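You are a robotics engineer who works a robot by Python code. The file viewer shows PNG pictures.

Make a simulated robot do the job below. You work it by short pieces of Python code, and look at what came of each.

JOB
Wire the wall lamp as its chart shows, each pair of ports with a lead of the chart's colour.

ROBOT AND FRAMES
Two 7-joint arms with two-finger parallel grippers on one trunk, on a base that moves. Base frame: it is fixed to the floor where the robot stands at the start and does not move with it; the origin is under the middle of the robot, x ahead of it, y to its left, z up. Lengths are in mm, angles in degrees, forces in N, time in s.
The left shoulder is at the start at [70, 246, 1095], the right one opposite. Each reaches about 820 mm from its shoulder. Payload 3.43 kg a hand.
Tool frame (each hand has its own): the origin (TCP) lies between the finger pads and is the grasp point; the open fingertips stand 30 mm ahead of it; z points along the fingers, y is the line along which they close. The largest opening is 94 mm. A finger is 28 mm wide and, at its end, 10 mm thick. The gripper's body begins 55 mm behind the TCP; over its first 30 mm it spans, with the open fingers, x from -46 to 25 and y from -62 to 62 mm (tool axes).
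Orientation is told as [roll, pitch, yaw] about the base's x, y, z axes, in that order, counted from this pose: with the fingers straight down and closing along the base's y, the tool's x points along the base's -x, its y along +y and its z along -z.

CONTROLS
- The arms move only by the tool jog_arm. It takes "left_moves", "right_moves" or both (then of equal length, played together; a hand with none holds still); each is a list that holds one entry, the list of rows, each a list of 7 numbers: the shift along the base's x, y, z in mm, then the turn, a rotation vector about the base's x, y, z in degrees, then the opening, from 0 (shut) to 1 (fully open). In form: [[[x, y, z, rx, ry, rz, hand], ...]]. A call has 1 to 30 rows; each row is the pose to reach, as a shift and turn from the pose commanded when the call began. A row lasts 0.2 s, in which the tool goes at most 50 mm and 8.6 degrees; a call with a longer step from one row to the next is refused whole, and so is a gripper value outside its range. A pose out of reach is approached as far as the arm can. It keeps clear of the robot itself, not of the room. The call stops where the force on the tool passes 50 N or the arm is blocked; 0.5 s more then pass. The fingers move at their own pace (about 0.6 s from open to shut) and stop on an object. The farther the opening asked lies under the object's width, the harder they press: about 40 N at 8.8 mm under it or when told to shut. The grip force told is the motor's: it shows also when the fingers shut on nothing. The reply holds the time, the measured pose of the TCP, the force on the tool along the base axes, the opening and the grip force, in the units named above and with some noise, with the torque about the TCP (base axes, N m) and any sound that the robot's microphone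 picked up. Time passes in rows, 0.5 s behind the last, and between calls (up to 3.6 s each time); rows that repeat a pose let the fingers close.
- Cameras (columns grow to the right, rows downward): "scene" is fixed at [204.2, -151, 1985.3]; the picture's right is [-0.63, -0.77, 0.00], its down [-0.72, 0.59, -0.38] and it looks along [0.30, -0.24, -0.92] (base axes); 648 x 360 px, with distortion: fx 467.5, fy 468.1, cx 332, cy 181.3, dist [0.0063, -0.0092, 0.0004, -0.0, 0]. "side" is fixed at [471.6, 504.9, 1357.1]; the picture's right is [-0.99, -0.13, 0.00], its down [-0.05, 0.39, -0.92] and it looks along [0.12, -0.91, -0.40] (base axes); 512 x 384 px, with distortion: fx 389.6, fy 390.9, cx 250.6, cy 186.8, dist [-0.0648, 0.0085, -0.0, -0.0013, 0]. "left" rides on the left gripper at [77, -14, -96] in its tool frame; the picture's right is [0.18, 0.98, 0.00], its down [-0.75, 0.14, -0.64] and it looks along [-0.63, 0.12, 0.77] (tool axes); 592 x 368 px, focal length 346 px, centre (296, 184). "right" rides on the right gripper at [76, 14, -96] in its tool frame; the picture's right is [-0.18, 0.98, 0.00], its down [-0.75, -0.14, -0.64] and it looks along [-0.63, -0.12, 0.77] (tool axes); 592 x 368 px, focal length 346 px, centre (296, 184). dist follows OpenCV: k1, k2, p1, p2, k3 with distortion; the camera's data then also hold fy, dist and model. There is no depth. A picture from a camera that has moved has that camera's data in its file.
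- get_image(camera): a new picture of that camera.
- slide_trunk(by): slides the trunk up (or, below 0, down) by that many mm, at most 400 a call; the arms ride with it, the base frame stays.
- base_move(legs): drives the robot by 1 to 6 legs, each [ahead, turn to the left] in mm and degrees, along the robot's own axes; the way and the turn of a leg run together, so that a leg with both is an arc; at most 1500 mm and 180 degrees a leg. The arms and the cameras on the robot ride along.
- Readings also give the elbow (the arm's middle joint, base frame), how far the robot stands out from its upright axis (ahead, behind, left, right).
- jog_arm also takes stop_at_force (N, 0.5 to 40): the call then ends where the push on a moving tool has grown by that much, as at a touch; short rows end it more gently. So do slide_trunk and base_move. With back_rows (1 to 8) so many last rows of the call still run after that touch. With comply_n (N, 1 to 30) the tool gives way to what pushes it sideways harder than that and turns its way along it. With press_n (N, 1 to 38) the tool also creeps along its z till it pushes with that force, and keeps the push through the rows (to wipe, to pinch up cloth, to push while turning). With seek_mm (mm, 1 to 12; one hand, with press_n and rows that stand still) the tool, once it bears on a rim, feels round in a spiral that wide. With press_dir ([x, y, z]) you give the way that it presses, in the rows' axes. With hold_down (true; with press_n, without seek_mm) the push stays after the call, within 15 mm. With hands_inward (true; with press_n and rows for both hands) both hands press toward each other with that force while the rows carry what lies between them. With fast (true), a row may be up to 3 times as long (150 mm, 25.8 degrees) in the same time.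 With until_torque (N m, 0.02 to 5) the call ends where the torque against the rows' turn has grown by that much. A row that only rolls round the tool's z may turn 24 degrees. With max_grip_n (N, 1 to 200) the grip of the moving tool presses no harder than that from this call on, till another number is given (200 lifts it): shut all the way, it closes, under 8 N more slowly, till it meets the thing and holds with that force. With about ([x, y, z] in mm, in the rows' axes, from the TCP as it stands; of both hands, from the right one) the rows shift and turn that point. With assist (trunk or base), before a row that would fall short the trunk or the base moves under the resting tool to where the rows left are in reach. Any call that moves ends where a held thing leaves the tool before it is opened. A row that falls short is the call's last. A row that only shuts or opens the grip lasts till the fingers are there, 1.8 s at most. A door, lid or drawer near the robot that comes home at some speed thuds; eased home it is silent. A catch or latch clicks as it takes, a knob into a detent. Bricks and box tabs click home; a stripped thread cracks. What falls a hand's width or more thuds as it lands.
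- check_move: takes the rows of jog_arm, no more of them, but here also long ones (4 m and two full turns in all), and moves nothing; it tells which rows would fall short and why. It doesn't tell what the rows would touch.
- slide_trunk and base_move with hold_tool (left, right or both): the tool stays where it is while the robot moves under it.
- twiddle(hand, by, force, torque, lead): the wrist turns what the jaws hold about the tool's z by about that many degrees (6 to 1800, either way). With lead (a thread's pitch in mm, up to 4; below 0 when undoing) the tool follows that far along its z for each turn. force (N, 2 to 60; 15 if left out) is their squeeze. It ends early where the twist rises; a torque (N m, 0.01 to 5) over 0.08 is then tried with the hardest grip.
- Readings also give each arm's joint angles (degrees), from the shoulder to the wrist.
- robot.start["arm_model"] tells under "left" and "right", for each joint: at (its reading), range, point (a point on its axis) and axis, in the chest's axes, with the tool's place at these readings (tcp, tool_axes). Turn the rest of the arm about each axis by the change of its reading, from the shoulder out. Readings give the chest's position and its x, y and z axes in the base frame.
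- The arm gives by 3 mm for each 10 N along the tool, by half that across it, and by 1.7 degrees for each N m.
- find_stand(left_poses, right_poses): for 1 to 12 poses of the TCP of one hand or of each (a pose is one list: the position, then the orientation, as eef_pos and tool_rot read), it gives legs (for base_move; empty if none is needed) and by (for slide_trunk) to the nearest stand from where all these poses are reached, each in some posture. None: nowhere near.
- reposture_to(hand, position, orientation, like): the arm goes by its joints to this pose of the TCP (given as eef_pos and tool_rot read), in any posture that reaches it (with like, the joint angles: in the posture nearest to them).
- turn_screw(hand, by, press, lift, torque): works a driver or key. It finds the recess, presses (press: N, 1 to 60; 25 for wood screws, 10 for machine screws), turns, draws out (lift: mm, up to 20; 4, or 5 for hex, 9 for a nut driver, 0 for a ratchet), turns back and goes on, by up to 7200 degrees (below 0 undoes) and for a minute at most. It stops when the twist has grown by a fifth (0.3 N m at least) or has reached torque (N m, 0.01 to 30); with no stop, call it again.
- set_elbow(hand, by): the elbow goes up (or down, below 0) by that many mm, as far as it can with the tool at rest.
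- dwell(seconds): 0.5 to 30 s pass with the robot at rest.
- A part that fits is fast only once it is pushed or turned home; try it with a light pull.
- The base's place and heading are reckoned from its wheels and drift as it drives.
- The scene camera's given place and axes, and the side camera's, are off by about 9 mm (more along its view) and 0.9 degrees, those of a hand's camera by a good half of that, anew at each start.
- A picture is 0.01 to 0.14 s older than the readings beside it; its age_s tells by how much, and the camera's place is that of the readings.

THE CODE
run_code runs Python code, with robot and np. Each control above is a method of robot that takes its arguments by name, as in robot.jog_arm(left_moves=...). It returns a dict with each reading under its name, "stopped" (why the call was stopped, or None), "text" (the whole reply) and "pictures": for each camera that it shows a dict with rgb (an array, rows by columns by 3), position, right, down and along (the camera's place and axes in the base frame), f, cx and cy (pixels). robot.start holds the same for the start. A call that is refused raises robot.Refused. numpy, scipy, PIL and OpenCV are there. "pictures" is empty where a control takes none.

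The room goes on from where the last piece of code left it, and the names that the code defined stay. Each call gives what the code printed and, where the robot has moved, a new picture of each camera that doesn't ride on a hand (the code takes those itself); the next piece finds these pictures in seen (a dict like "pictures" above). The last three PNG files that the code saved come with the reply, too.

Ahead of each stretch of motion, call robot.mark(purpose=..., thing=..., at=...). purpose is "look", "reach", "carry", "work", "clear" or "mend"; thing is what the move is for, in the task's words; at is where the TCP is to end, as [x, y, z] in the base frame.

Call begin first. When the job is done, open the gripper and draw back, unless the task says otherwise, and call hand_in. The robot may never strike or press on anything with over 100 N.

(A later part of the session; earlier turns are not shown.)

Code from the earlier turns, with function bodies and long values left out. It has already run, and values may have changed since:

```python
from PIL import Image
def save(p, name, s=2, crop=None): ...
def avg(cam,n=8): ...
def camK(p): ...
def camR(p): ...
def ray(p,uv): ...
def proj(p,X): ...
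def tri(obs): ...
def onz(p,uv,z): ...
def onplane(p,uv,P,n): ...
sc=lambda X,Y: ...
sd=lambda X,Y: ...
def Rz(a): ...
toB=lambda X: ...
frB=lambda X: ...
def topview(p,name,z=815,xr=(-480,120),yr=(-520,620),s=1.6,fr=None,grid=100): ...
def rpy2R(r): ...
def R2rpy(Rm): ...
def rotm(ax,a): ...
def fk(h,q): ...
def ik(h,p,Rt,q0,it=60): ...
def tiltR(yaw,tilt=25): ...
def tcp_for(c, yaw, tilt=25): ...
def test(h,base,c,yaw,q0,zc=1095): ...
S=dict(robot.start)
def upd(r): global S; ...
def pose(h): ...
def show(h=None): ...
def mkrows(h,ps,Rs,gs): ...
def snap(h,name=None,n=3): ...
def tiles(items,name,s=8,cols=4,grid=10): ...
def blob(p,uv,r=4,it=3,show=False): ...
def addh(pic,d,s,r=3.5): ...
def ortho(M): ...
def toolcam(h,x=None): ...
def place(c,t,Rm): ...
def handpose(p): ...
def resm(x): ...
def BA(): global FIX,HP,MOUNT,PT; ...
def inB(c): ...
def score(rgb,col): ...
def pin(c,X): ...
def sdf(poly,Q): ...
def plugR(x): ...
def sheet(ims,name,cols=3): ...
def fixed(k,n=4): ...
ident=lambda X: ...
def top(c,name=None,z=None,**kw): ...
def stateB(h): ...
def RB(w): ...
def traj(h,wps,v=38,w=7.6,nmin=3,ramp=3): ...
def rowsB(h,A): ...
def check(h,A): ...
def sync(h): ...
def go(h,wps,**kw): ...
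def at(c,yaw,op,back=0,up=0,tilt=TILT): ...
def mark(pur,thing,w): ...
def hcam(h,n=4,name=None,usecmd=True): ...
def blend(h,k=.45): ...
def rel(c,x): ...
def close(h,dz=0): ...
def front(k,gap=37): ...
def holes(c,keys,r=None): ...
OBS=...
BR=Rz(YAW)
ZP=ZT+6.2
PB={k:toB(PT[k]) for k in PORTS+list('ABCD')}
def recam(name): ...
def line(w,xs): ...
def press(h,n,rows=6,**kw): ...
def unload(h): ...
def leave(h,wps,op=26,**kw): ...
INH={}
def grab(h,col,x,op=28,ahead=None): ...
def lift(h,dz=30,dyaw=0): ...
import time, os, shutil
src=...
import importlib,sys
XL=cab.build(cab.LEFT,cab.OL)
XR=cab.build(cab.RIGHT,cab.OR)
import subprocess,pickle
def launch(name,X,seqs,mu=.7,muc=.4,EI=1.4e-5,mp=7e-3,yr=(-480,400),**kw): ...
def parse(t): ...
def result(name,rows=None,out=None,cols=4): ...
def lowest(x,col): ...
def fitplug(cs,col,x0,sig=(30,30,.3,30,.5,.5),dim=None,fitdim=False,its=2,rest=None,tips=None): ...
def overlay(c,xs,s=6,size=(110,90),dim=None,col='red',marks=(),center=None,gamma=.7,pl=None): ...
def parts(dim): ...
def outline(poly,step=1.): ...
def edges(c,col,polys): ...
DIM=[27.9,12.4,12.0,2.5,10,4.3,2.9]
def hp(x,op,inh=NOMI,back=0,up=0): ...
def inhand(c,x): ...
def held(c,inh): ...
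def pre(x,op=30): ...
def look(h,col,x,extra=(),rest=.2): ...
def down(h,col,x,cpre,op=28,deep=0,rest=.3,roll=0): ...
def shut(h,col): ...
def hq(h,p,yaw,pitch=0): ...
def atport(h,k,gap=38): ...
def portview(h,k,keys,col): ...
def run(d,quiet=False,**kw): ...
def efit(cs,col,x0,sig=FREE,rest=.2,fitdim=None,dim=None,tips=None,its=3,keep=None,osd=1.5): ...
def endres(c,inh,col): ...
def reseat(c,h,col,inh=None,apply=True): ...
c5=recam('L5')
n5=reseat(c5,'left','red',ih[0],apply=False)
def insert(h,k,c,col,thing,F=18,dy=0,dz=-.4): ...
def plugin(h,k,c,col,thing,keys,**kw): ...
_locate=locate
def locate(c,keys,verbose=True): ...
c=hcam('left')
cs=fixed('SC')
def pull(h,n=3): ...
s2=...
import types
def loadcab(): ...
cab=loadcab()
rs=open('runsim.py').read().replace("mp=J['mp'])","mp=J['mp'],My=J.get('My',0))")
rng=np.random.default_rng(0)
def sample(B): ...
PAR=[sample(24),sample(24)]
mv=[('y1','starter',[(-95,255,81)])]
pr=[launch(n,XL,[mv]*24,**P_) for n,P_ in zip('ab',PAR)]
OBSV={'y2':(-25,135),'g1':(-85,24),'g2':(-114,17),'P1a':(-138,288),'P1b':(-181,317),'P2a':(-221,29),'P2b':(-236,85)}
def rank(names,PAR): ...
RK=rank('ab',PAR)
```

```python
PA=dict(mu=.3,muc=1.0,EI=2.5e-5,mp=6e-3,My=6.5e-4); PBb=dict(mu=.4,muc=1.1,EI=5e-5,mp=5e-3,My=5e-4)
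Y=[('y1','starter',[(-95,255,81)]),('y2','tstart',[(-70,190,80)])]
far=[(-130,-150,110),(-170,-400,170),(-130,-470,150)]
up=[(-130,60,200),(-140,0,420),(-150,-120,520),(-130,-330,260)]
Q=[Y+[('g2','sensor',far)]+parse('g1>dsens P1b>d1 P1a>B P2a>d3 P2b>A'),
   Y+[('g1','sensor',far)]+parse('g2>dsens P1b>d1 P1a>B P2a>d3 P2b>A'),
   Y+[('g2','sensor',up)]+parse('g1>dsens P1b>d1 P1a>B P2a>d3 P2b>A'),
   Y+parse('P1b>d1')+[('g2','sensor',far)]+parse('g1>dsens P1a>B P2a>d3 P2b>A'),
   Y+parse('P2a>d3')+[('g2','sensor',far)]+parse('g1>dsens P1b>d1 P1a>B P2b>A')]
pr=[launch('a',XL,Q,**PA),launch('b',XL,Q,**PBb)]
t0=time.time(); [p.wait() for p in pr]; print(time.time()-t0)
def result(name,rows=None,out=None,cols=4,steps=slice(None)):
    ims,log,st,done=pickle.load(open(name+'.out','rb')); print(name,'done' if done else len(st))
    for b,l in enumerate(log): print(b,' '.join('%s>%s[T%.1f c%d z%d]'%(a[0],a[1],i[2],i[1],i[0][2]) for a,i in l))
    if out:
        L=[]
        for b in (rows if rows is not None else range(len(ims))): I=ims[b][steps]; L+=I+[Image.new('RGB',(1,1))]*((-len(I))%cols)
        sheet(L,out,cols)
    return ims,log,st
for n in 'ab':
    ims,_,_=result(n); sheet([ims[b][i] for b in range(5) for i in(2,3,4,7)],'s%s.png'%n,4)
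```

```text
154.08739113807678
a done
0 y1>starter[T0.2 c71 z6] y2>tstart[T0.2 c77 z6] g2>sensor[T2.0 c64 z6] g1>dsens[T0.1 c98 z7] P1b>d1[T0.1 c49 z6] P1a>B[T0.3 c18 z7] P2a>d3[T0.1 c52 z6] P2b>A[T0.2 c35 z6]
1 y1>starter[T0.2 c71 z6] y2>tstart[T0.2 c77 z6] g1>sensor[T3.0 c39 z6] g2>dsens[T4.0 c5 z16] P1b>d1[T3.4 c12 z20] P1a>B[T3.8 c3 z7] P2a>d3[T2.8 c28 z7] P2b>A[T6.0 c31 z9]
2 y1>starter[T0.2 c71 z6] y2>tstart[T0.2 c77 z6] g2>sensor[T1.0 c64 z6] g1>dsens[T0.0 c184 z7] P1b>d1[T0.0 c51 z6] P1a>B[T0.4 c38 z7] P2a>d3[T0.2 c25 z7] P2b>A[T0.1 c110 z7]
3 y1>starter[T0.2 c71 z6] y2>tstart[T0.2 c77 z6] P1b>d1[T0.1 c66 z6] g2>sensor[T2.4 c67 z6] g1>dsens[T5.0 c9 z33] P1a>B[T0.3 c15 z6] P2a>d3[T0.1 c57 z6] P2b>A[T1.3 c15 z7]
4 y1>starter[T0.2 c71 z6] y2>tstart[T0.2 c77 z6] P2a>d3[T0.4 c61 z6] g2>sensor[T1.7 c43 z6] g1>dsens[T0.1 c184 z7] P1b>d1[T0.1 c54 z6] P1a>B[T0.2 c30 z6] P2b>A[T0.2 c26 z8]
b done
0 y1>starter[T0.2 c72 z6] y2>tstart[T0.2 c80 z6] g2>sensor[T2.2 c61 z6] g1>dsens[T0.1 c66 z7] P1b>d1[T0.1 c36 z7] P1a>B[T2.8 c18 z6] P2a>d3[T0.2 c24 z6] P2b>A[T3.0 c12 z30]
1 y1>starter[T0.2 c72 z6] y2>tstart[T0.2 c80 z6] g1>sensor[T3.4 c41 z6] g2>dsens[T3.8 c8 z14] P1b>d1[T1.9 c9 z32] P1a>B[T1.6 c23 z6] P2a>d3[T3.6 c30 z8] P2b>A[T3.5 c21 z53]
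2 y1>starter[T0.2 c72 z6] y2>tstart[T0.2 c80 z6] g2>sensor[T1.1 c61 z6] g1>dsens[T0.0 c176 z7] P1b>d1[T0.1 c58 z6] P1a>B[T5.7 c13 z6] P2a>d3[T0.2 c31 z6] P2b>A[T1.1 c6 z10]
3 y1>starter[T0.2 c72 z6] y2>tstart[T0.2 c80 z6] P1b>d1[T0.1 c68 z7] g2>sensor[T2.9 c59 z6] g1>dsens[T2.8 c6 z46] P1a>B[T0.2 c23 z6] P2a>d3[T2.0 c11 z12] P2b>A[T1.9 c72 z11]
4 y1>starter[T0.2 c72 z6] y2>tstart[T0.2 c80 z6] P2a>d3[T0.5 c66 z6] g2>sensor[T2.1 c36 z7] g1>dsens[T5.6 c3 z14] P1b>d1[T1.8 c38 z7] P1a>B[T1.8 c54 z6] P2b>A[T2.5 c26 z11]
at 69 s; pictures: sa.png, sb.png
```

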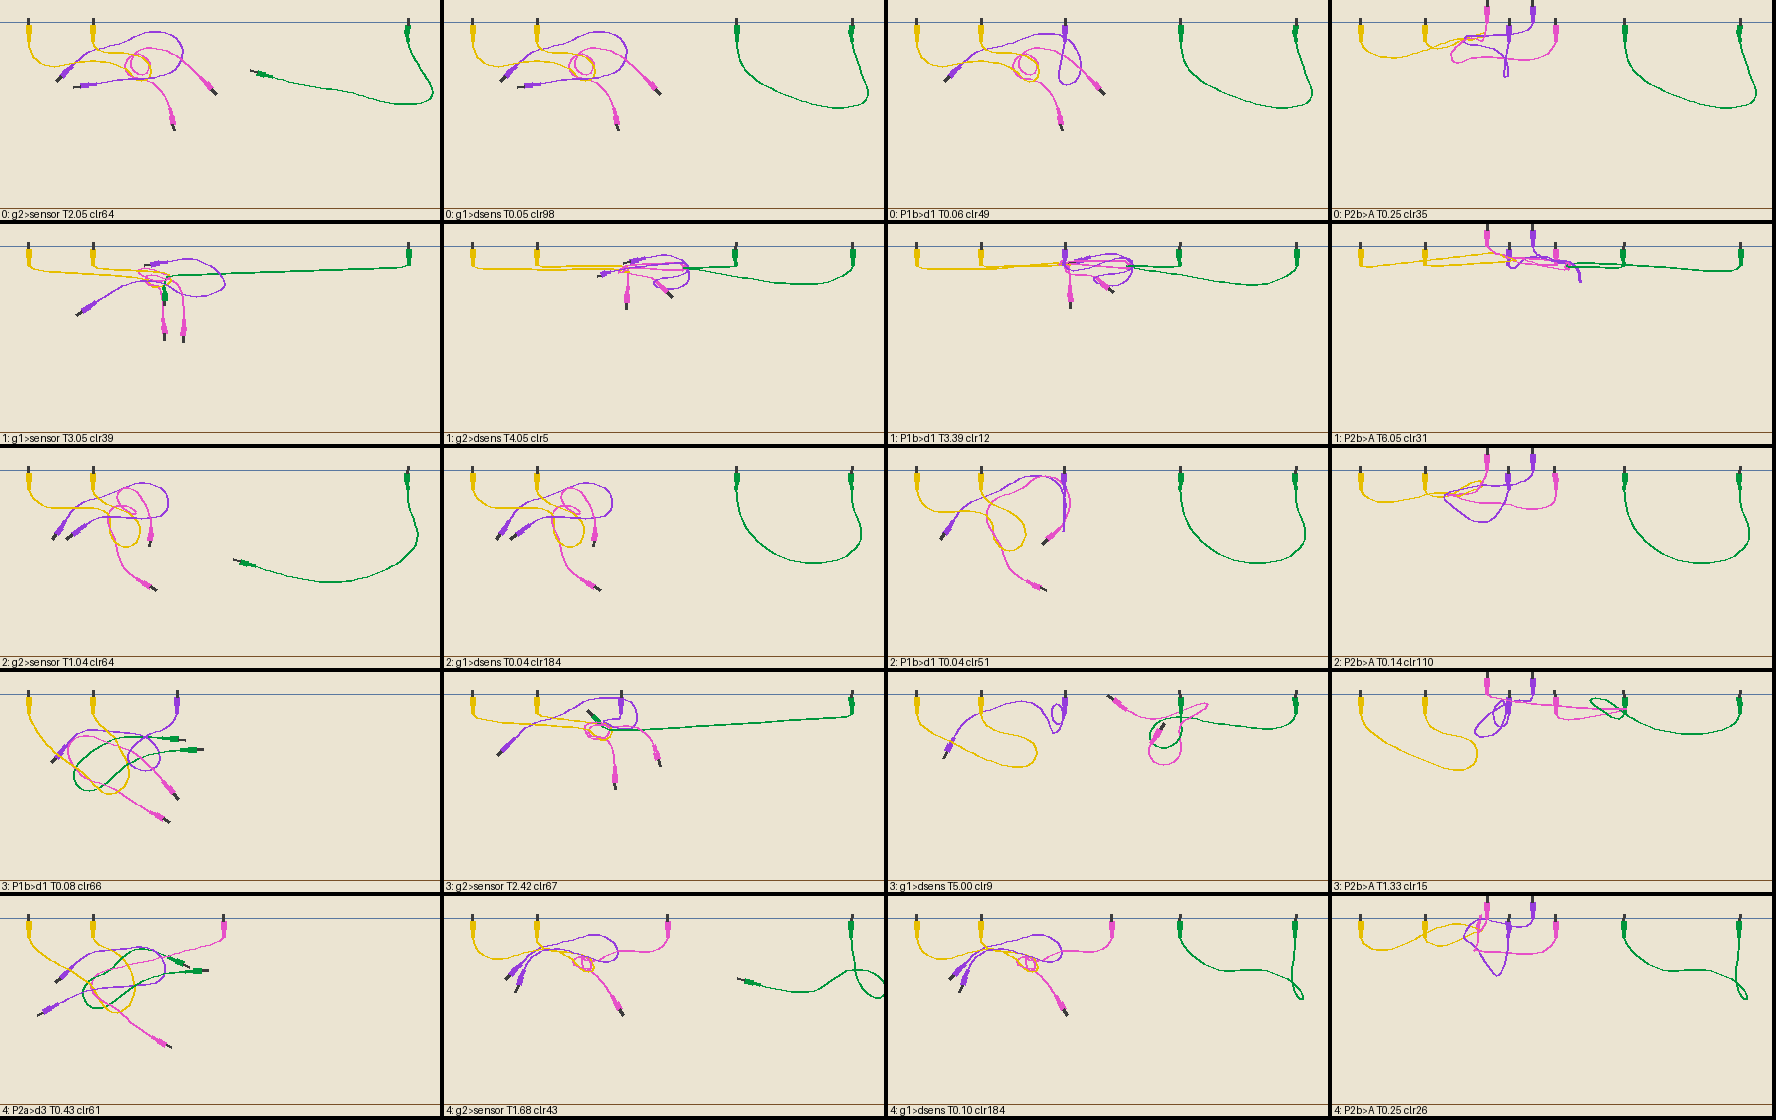

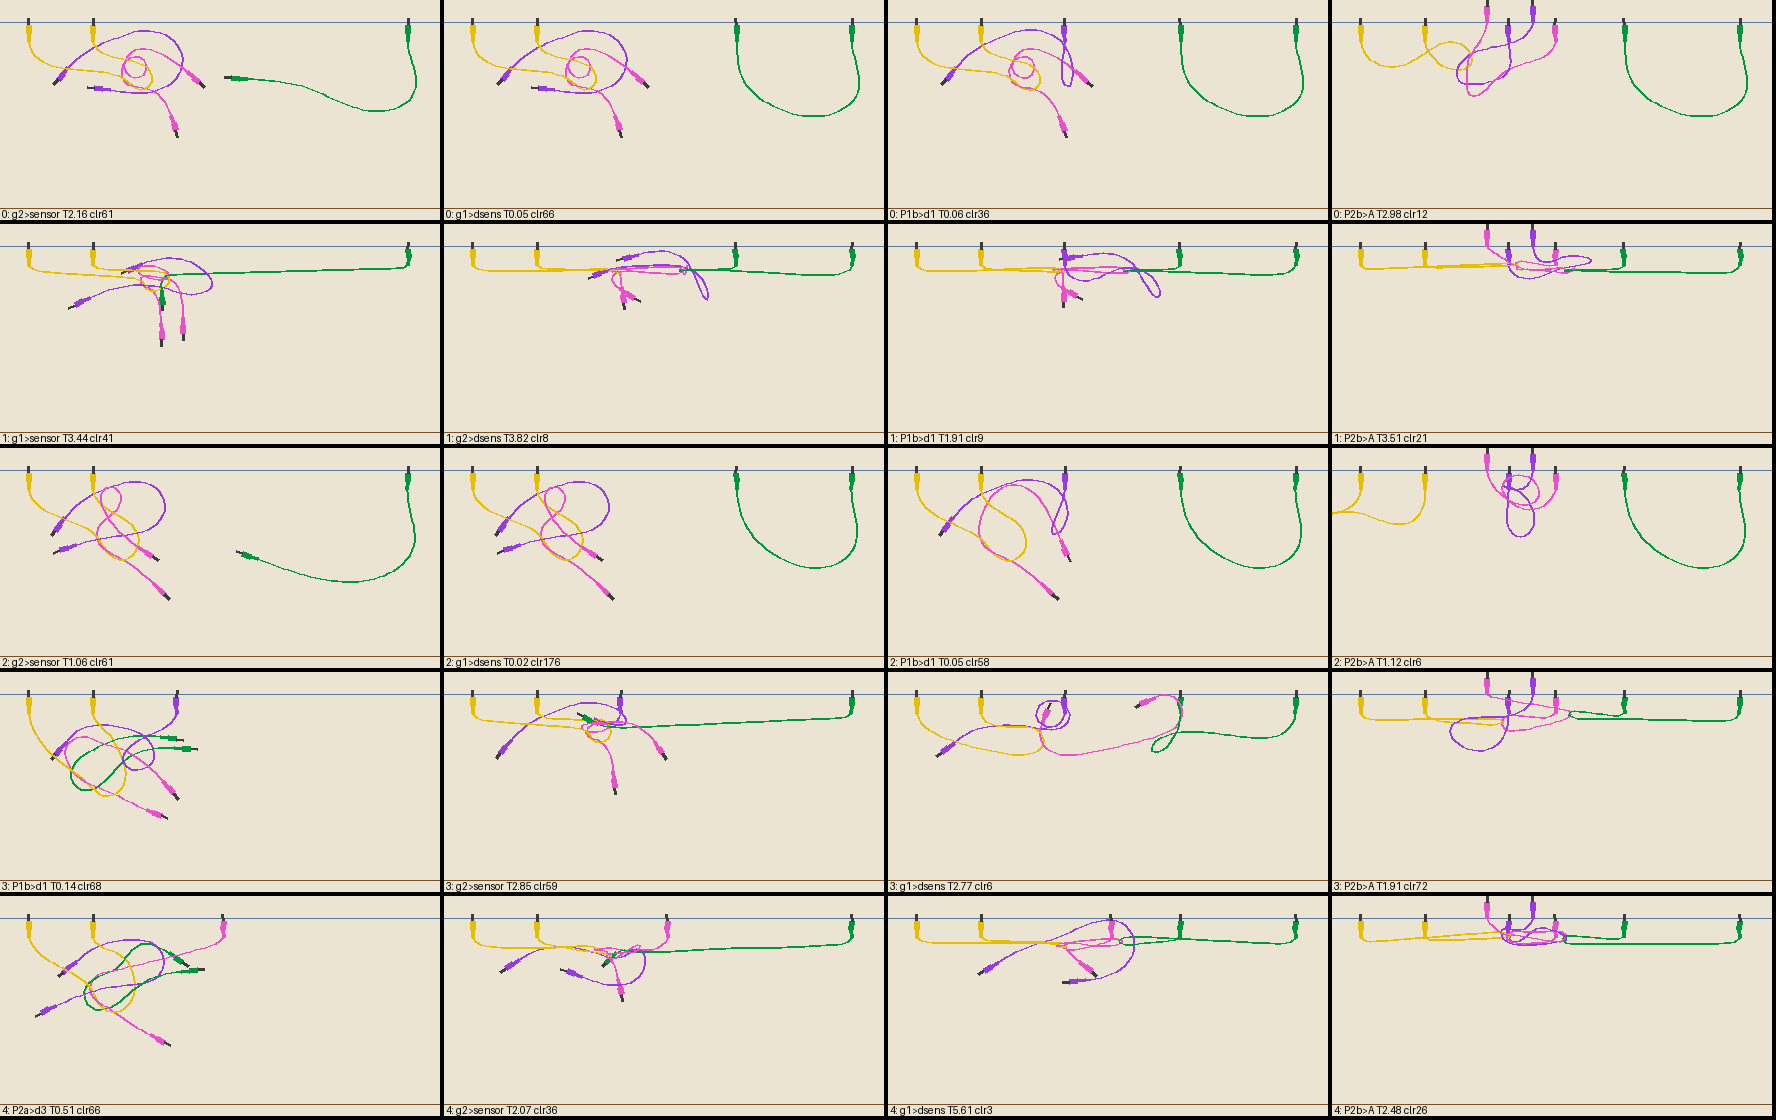

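```python
def rough(col,g,cams=None):
    cams=cams or [fixed('SC')]; x,e=fitplug(cams,col,[g[0],g[1],ZP,g[2],0,0],sig=(30,30,.05,30,.05,.05)); print('rough',x,round(e,2)); return x
x=rough('yellow',(-25,135,0))
unload('left'); A=leave('left',[[-58,235,930,0,20,0,30],pre(x)]); check('left',A)
mark('reach','yellow lead, second plug',hp(x,28)); run({'left':A}); blend('left')
cpre,x=look('left','yellow',x)
```

```text
rough [-26.61 135.17 824.98   1.95  -0.     0.  ] 0.14
11 every row is in reach
left err [-2.1 -1.8 -1.1] [-0.   0.3 -0.1]
left B [-51.2 132.6 906.2] rpyB [  0.  -19.7   1.9] F(B) [-0.8  0.3 -0.1] open 29.3 grip 0.0 q [110, 20, 63, 88, -68, -75, 91]
t 73.1 stopped None
plug [-26.75 133.97 825.5    3.39  -3.42  -0.73] rms 0.24 sd [0.28 0.07 0.39 0.33 1.92 1.48] n [103, 20]
at 73 s; pictures: scene, side, left.png, t.png
```

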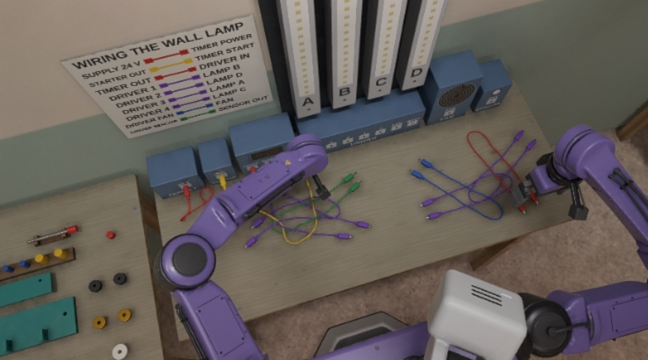

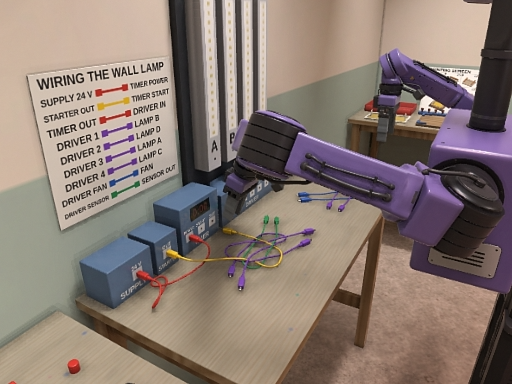

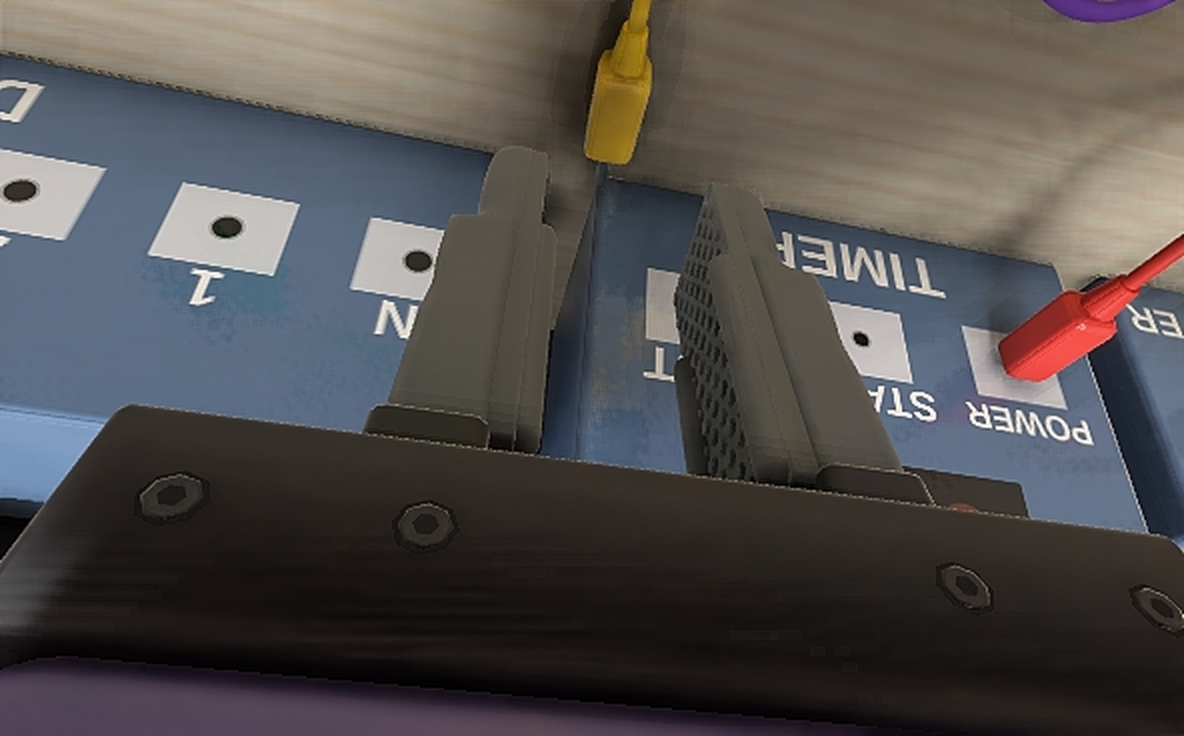

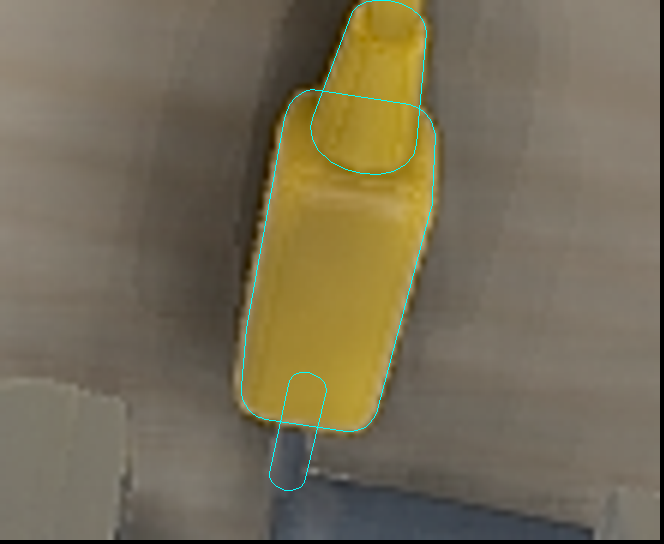

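```python
def addview(h,name,keys):
    c=hcam(h,name=name); H=holes(c,keys)
    for k,(b,_) in H.items(): OBS.append((name,k,b,.3))
addview('left','L6',['d2','d1','din','tstart'])
x[5]=0
c,x=down('left','yellow',x,cpre,deep=1.)
if shut('left','yellow'):
    tgt=atport('left','tstart')
    A=traj('left',[hq('left',[-40,138,845],3,x[4]/2),hq('left',[-52,185,868],1),tgt],v=22,w=7)
    mark('carry','yellow lead',tgt); run({'left':A}); blend('left')
    reseat(hcam('left'),'left','yellow'); c,d=portview('left','tstart',['tout'],'yellow')
```

```text
d2 [10.  95.5] [ 0.   -1.28  0.  ]
d1 [113.5 113.8] [ 0.   -1.31  0.1 ]
din [214.6 131.9] [0.   1.5  0.14]
tstart [428.3 170.7] [-0.   -3.03  0.88]
plug [-28.22 135.48 825.7    3.89  -4.2    0.81] rms 0.38 sd [0.41 0.12 0.45 0.29 1.4  1.26] offs [-3.54  1.31] | in hand [-1.65 30.41 20.6 ] side -0.4 skew 0.2 F [-0.6, -0.5, 0.5] None
opening 11.9 40.6
left err [0.6 1.4 0.3] [-0.   0.1  0.4]
left B [-49.5 215.  892. ] rpyB [  0.  -20.5   0.4] F(B) [ 0.   0.  -0.5] open 11.9 grip 40.2 q [110, 33, 60, 96, -74, -70, 84]
t 78.0 stopped None
end residuals [ 0.14 -1.12] (6, 5) -> [-1.89 30.28 21.8 ]
tcp by holes [-50.02 215.19 891.74] shift [-0.13  0.1  -0.24] res [ 0. -0.]
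plug [-37.62 215.27 864.05   0.42  -1.26  -0.02] tip-hole [-10.78   1.87  -0.37]
at 78 s; pictures: scene, side, g.png, left.png, t.png
```

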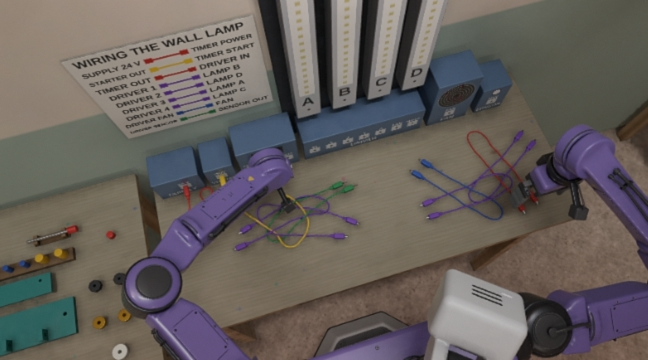

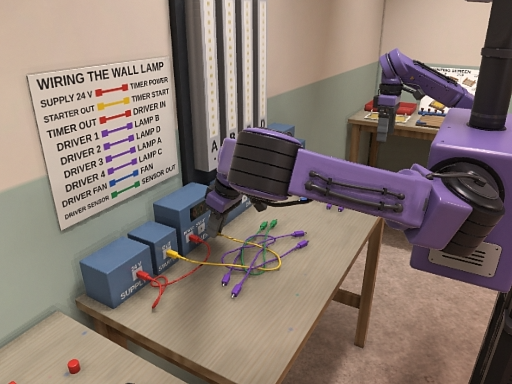

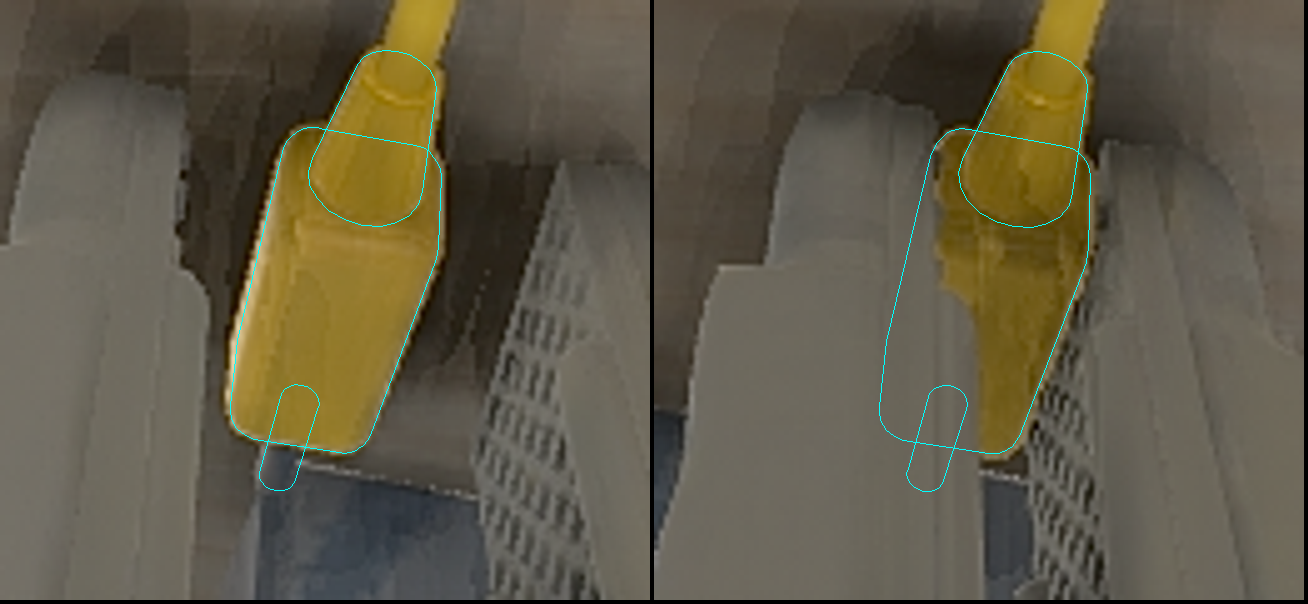

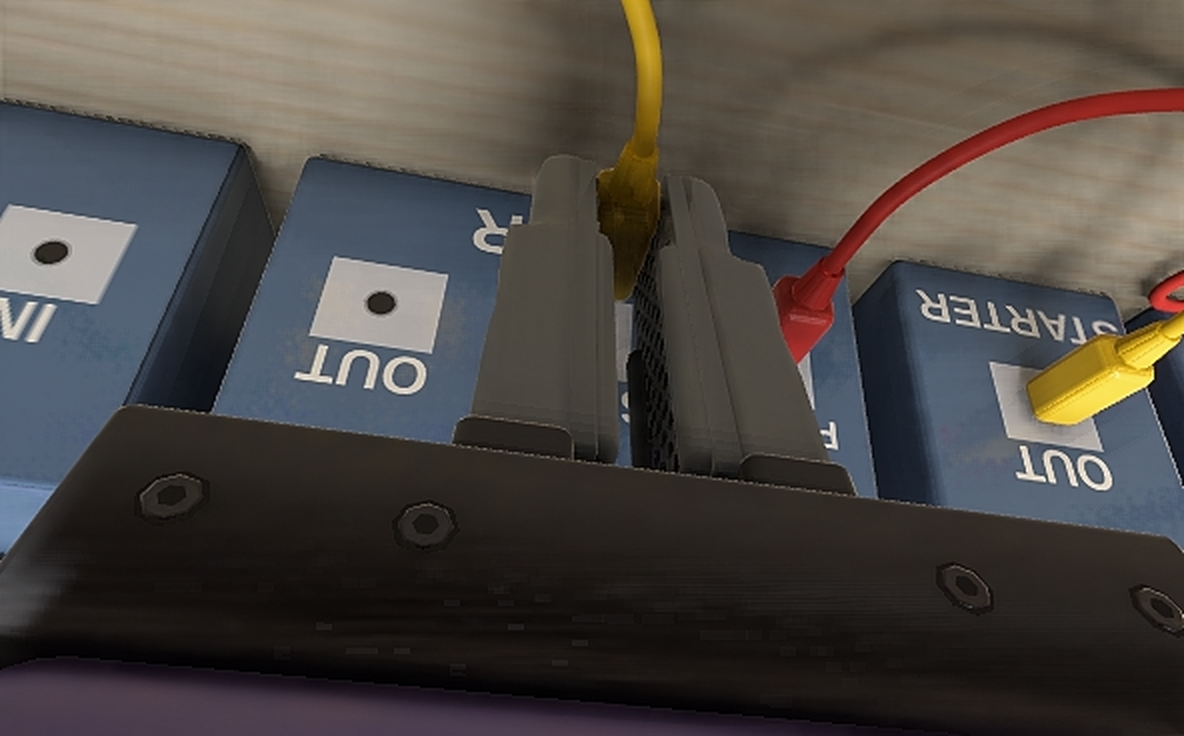

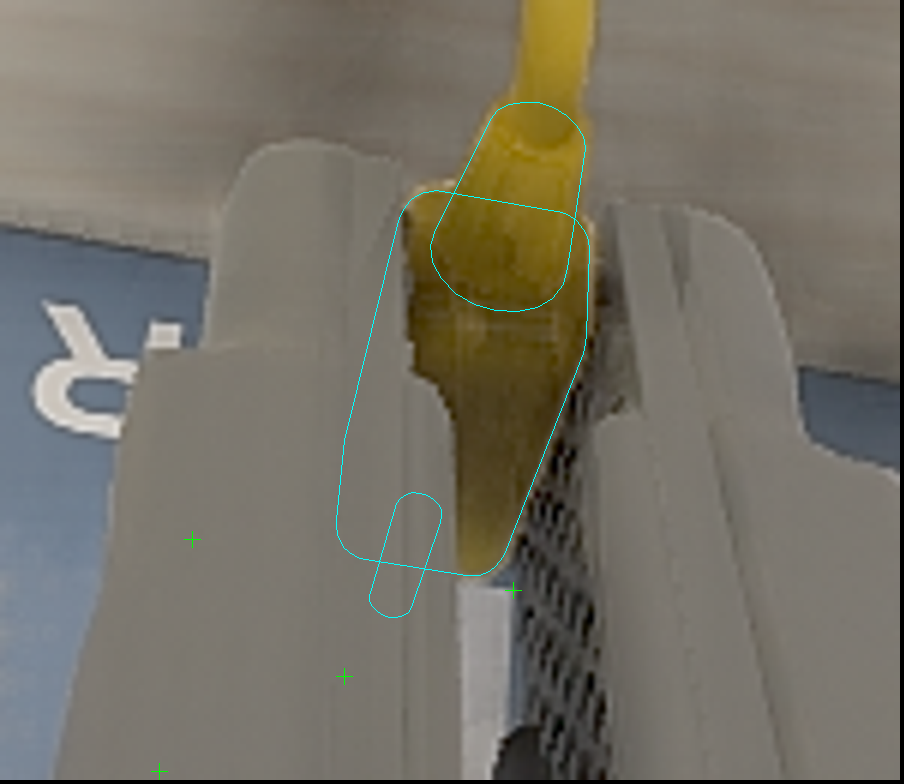

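```python
OBS=[o for o in OBS if not(o[0]=='L6' and o[1] in('din','tstart'))]
def setphi(h,phi):
    """turn the in-hand plug about its upper front edge"""
    xt,zt,a=INH[h]; f=lambda a:np.array([-np.cos(a),np.sin(a)])*13.2+np.array([-np.sin(a),-np.cos(a)])*5.3
    INH[h]=np.r_[np.array([xt,zt])+f(np.radians(a))-f(np.radians(phi)),phi]; print(INH[h])
def ringv(c,h):
    x=held(c,INH[h]); return pin(c,x[:3]+plugR(x)@[-DIM[0]/2-DIM[4],0,DIM[6]])
print(ringv({**c5},'left'), pin(c5,held(c5,n5)[:3]+plugR(held(c5,n5))@[-23.95,0,2.9]))
setphi('left',19.9); print(ringv(c,'left'))
tiles([(c5,(322,85),(40,40),'red'),(c,(322,85),(40,40),'now')],'t.png',s=14)
c=plugin('left','tstart',c,'yellow','yellow lead into TIMER START',['tout'])
```

```text
[320.06  83.56] [320.37  81.69]
[-1.9  30.75 19.9 ]
[320.13  81.09]
left err [-9.2  1.   0. ] [0.3 0.7 0.2]
left B [-25.2 213.6 891.8] rpyB [  0.3 -19.2  -0. ] F(B) [-6.2  2.1 -0.7] open 11.9 grip 40.0 q [108, 29, 61, 87, -70, -72, 78]
t 82.1 stopped stopped in row 16 (left hand): the force on the tool changed by as much as was asked; the commanded pose now lies on the row's line, as far along as the tool got
['heard: snap', "stopped in row 16 (left hand): the force on the tool changed by as much as was asked; the commanded pose now lies on the row's line, as far along as the tool got"]
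expected seat [-26.7 213.6 891.7]
tcp by holes [-24.98 213.16 891.96] shift [ 0.17 -0.5   0.37] res [-0.  0.]
pull force [ 4.9  0.8 -2.5] X [-25.6 213.9 891.3]
tcp by holes [-25.61 213.53 891.49] shift [ 0.09 -0.15  0.18] res [-0.  0.]
at 83 s; pictures: scene, side, t.png, left.png
```

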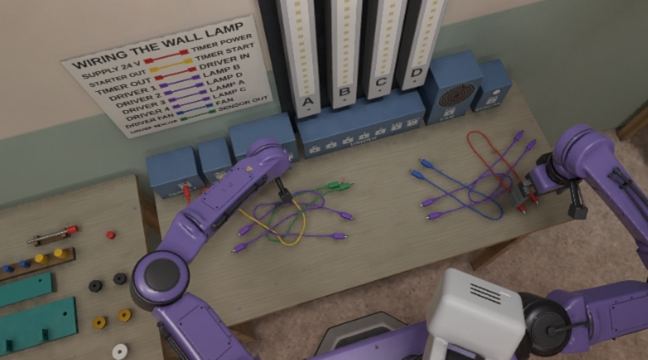

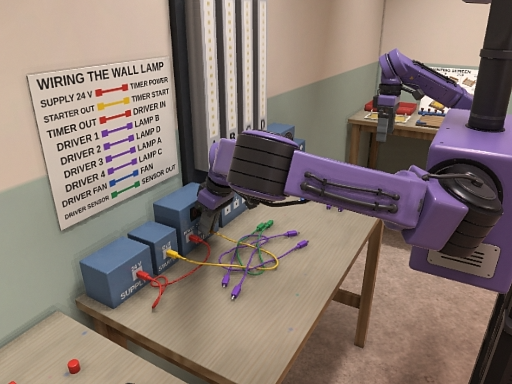

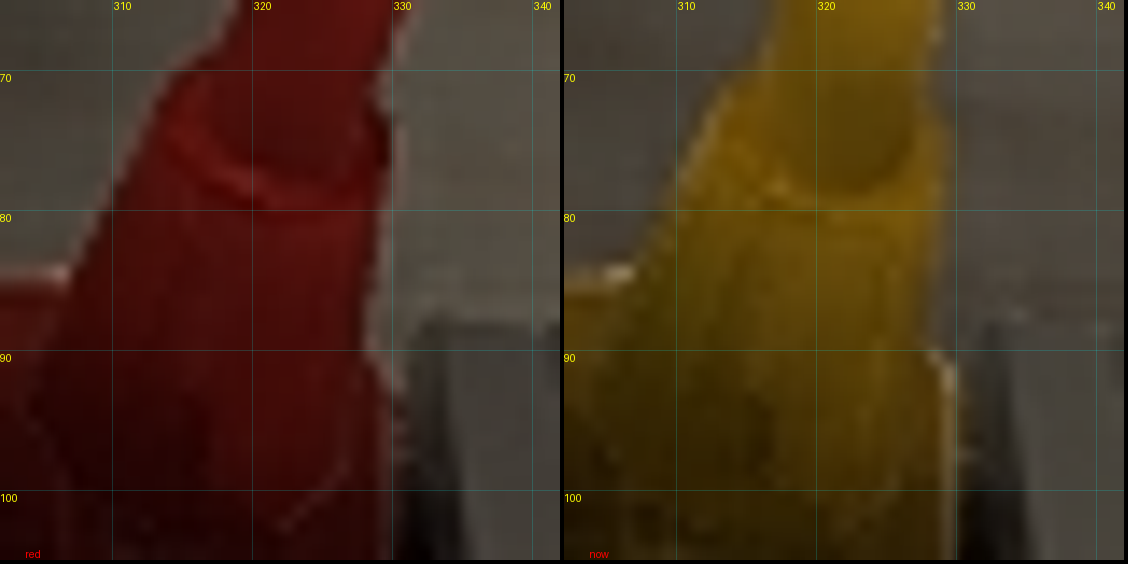

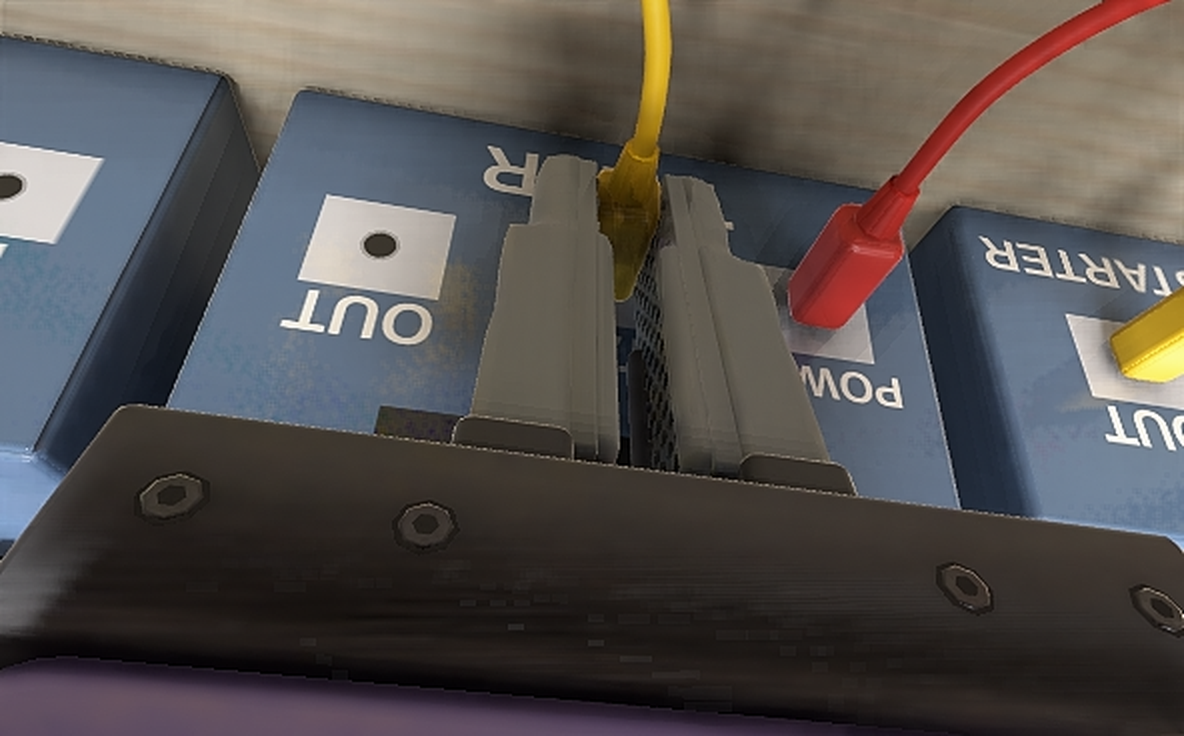

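```python
Bq=[('b1','dfan',[(-90,-145,70)]),('b2','fan',[(-90,-240,75)])]
upR=[(-200,-370,200),(-180,-330,420),(-170,-200,520),(-170,60,260)]
tail=parse('P3a>d4 P3b>C P4a>d2 P4b>D')
Q=[Bq+[('r4','tout',upR),('r3','din')]+tail,
   Bq+[('r3','tout',upR),('r4','din')]+tail,
   Bq+[('P4a','d4'),('r4','tout',upR),('r3','din')]+parse('P3a>d2 P3b>D P4b>C'),
   Bq+[('P4a','d4'),('r3','tout',upR),('r4','din')]+parse('P3b>d2 P3a>D P4b>C'),
   [('r4','tout',upR),('r3','din')]+Bq+tail,
   Bq+[('r4','tout',[(-230,-300,150),(-200,0,150)]),('r3','din')]+parse('P3b>d2 P4a>d4 P3a>D P4b>C')]
pr=[launch('a',XR,Q,yr=(-560,320),**PA),launch('b',XR,Q,yr=(-560,320),**PBb)]
t0=time.time(); [p.wait() for p in pr]; print(time.time()-t0)
for n in 'ab':
    ims,_,_=result(n); sheet([ims[b][i] for b in range(6) for i in(1,2,3,7)],'s%s.png'%n,4)
```

```text
260.2225902080536
a done
0 b1>dfan[T0.1 c84 z6] b2>fan[T0.1 c89 z6] r4>tout[T0.3 c60 z6] r3>din[T0.2 c4 z10] P3a>d4[T0.2 c27 z6] P3b>C[T0.1 c166 z6] P4a>d2[T2.4 c112 z7] P4b>D[T1.6 c72 z8]
1 b1>dfan[T0.1 c84 z6] b2>fan[T0.1 c89 z6] r3>tout[T0.4 c48 z6] r4>din[T0.2 c3 z8] P3a>d4[T0.3 c13 z8] P3b>C[T0.6 c50 z6] P4a>d2[T1.3 c151 z6] P4b>D[T1.8 c57 z12]
2 b1>dfan[T0.1 c84 z6] b2>fan[T0.1 c89 z6] P4a>d4[T0.2 c86 z6] r4>tout[T0.3 c64 z6] r3>din[T0.1 c11 z7] P3a>d2[T0.1 c28 z6] P3b>D[T0.2 c50 z7] P4b>C[T0.1 c153 z6]
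3 b1>dfan[T0.1 c84 z6] b2>fan[T0.1 c89 z6] P4a>d4[T0.2 c86 z6] r3>tout[T0.4 c40 z6] r4>din[T0.1 c12 z19] P3b>d2[T0.1 c63 z6] P3a>D[T0.4 c29 z7] P4b>C[T0.2 c8 z13]
4 r4>tout[T0.3 c60 z6] r3>din[T0.1 c13 z8] b1>dfan[T0.1 c69 z6] b2>fan[T0.2 c69 z6] P3a>d4[T0.1 c27 z6] P3b>C[T0.1 c47 z6] P4a>d2[T0.7 c88 z7] P4b>D[T0.8 c110 z6]
5 b1>dfan[T0.1 c84 z6] b2>fan[T0.1 c89 z6] r4>tout[T0.3 c60 z6] r3>din[T0.3 c27 z6] P3b>d2[T0.2 c122 z6] P4a>d4[T0.2 c61 z7] P3a>D[T0.8 c37 z6] P4b>C[T0.5 c73 z8]
b done
0 b1>dfan[T0.1 c85 z6] b2>fan[T0.1 c78 z6] r4>tout[T0.3 c59 z6] r3>din[T0.2 c9 z8] P3a>d4[T0.1 c30 z6] P3b>C[T0.2 c58 z7] P4a>d2[T0.3 c127 z7] P4b>D[T0.1 c116 z7]
1 b1>dfan[T0.1 c85 z6] b2>fan[T0.1 c78 z6] r3>tout[T0.4 c44 z6] r4>din[T0.2 c15 z8] P3a>d4[T0.4 c6 z9] P3b>C[T0.2 c14 z16] P4a>d2[T0.1 c85 z6] P4b>D[T0.1 c3 z17]
2 b1>dfan[T0.1 c85 z6] b2>fan[T0.1 c78 z6] P4a>d4[T0.2 c82 z6] r4>tout[T0.3 c63 z6] r3>din[T0.2 c8 z7] P3a>d2[T0.1 c15 z7] P3b>D[T0.1 c46 z7] P4b>C[T0.1 c157 z7]
3 b1>dfan[T0.1 c85 z6] b2>fan[T0.1 c78 z6] P4a>d4[T0.2 c82 z6] r3>tout[T0.4 c37 z6] r4>din[T0.2 c13 z12] P3b>d2[T0.1 c48 z7] P3a>D[T0.4 c14 z8] P4b>C[T1.4 c9 z14]
4 r4>tout[T0.3 c60 z6] r3>din[T0.2 c10 z11] b1>dfan[T0.1 c6 z6] b2>fan[T0.8 c22 z7] P3a>d4[T0.4 c4 z21] P3b>C[T0.3 c27 z7] P4a>d2[T0.1 c71 z7] P4b>D[T0.1 c13 z6]
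5 b1>dfan[T0.1 c85 z6] b2>fan[T0.1 c78 z6] r4>tout[T0.3 c59 z6] r3>din[T0.5 c12 z7] P3b>d2[T0.2 c108 z6] P4a>d4[T0.2 c50 z7] P3a>D[T1.3 c11 z6] P4b>C[T2.5 c12 z64]
at 83 s; pictures: sa.png, sb.png
```

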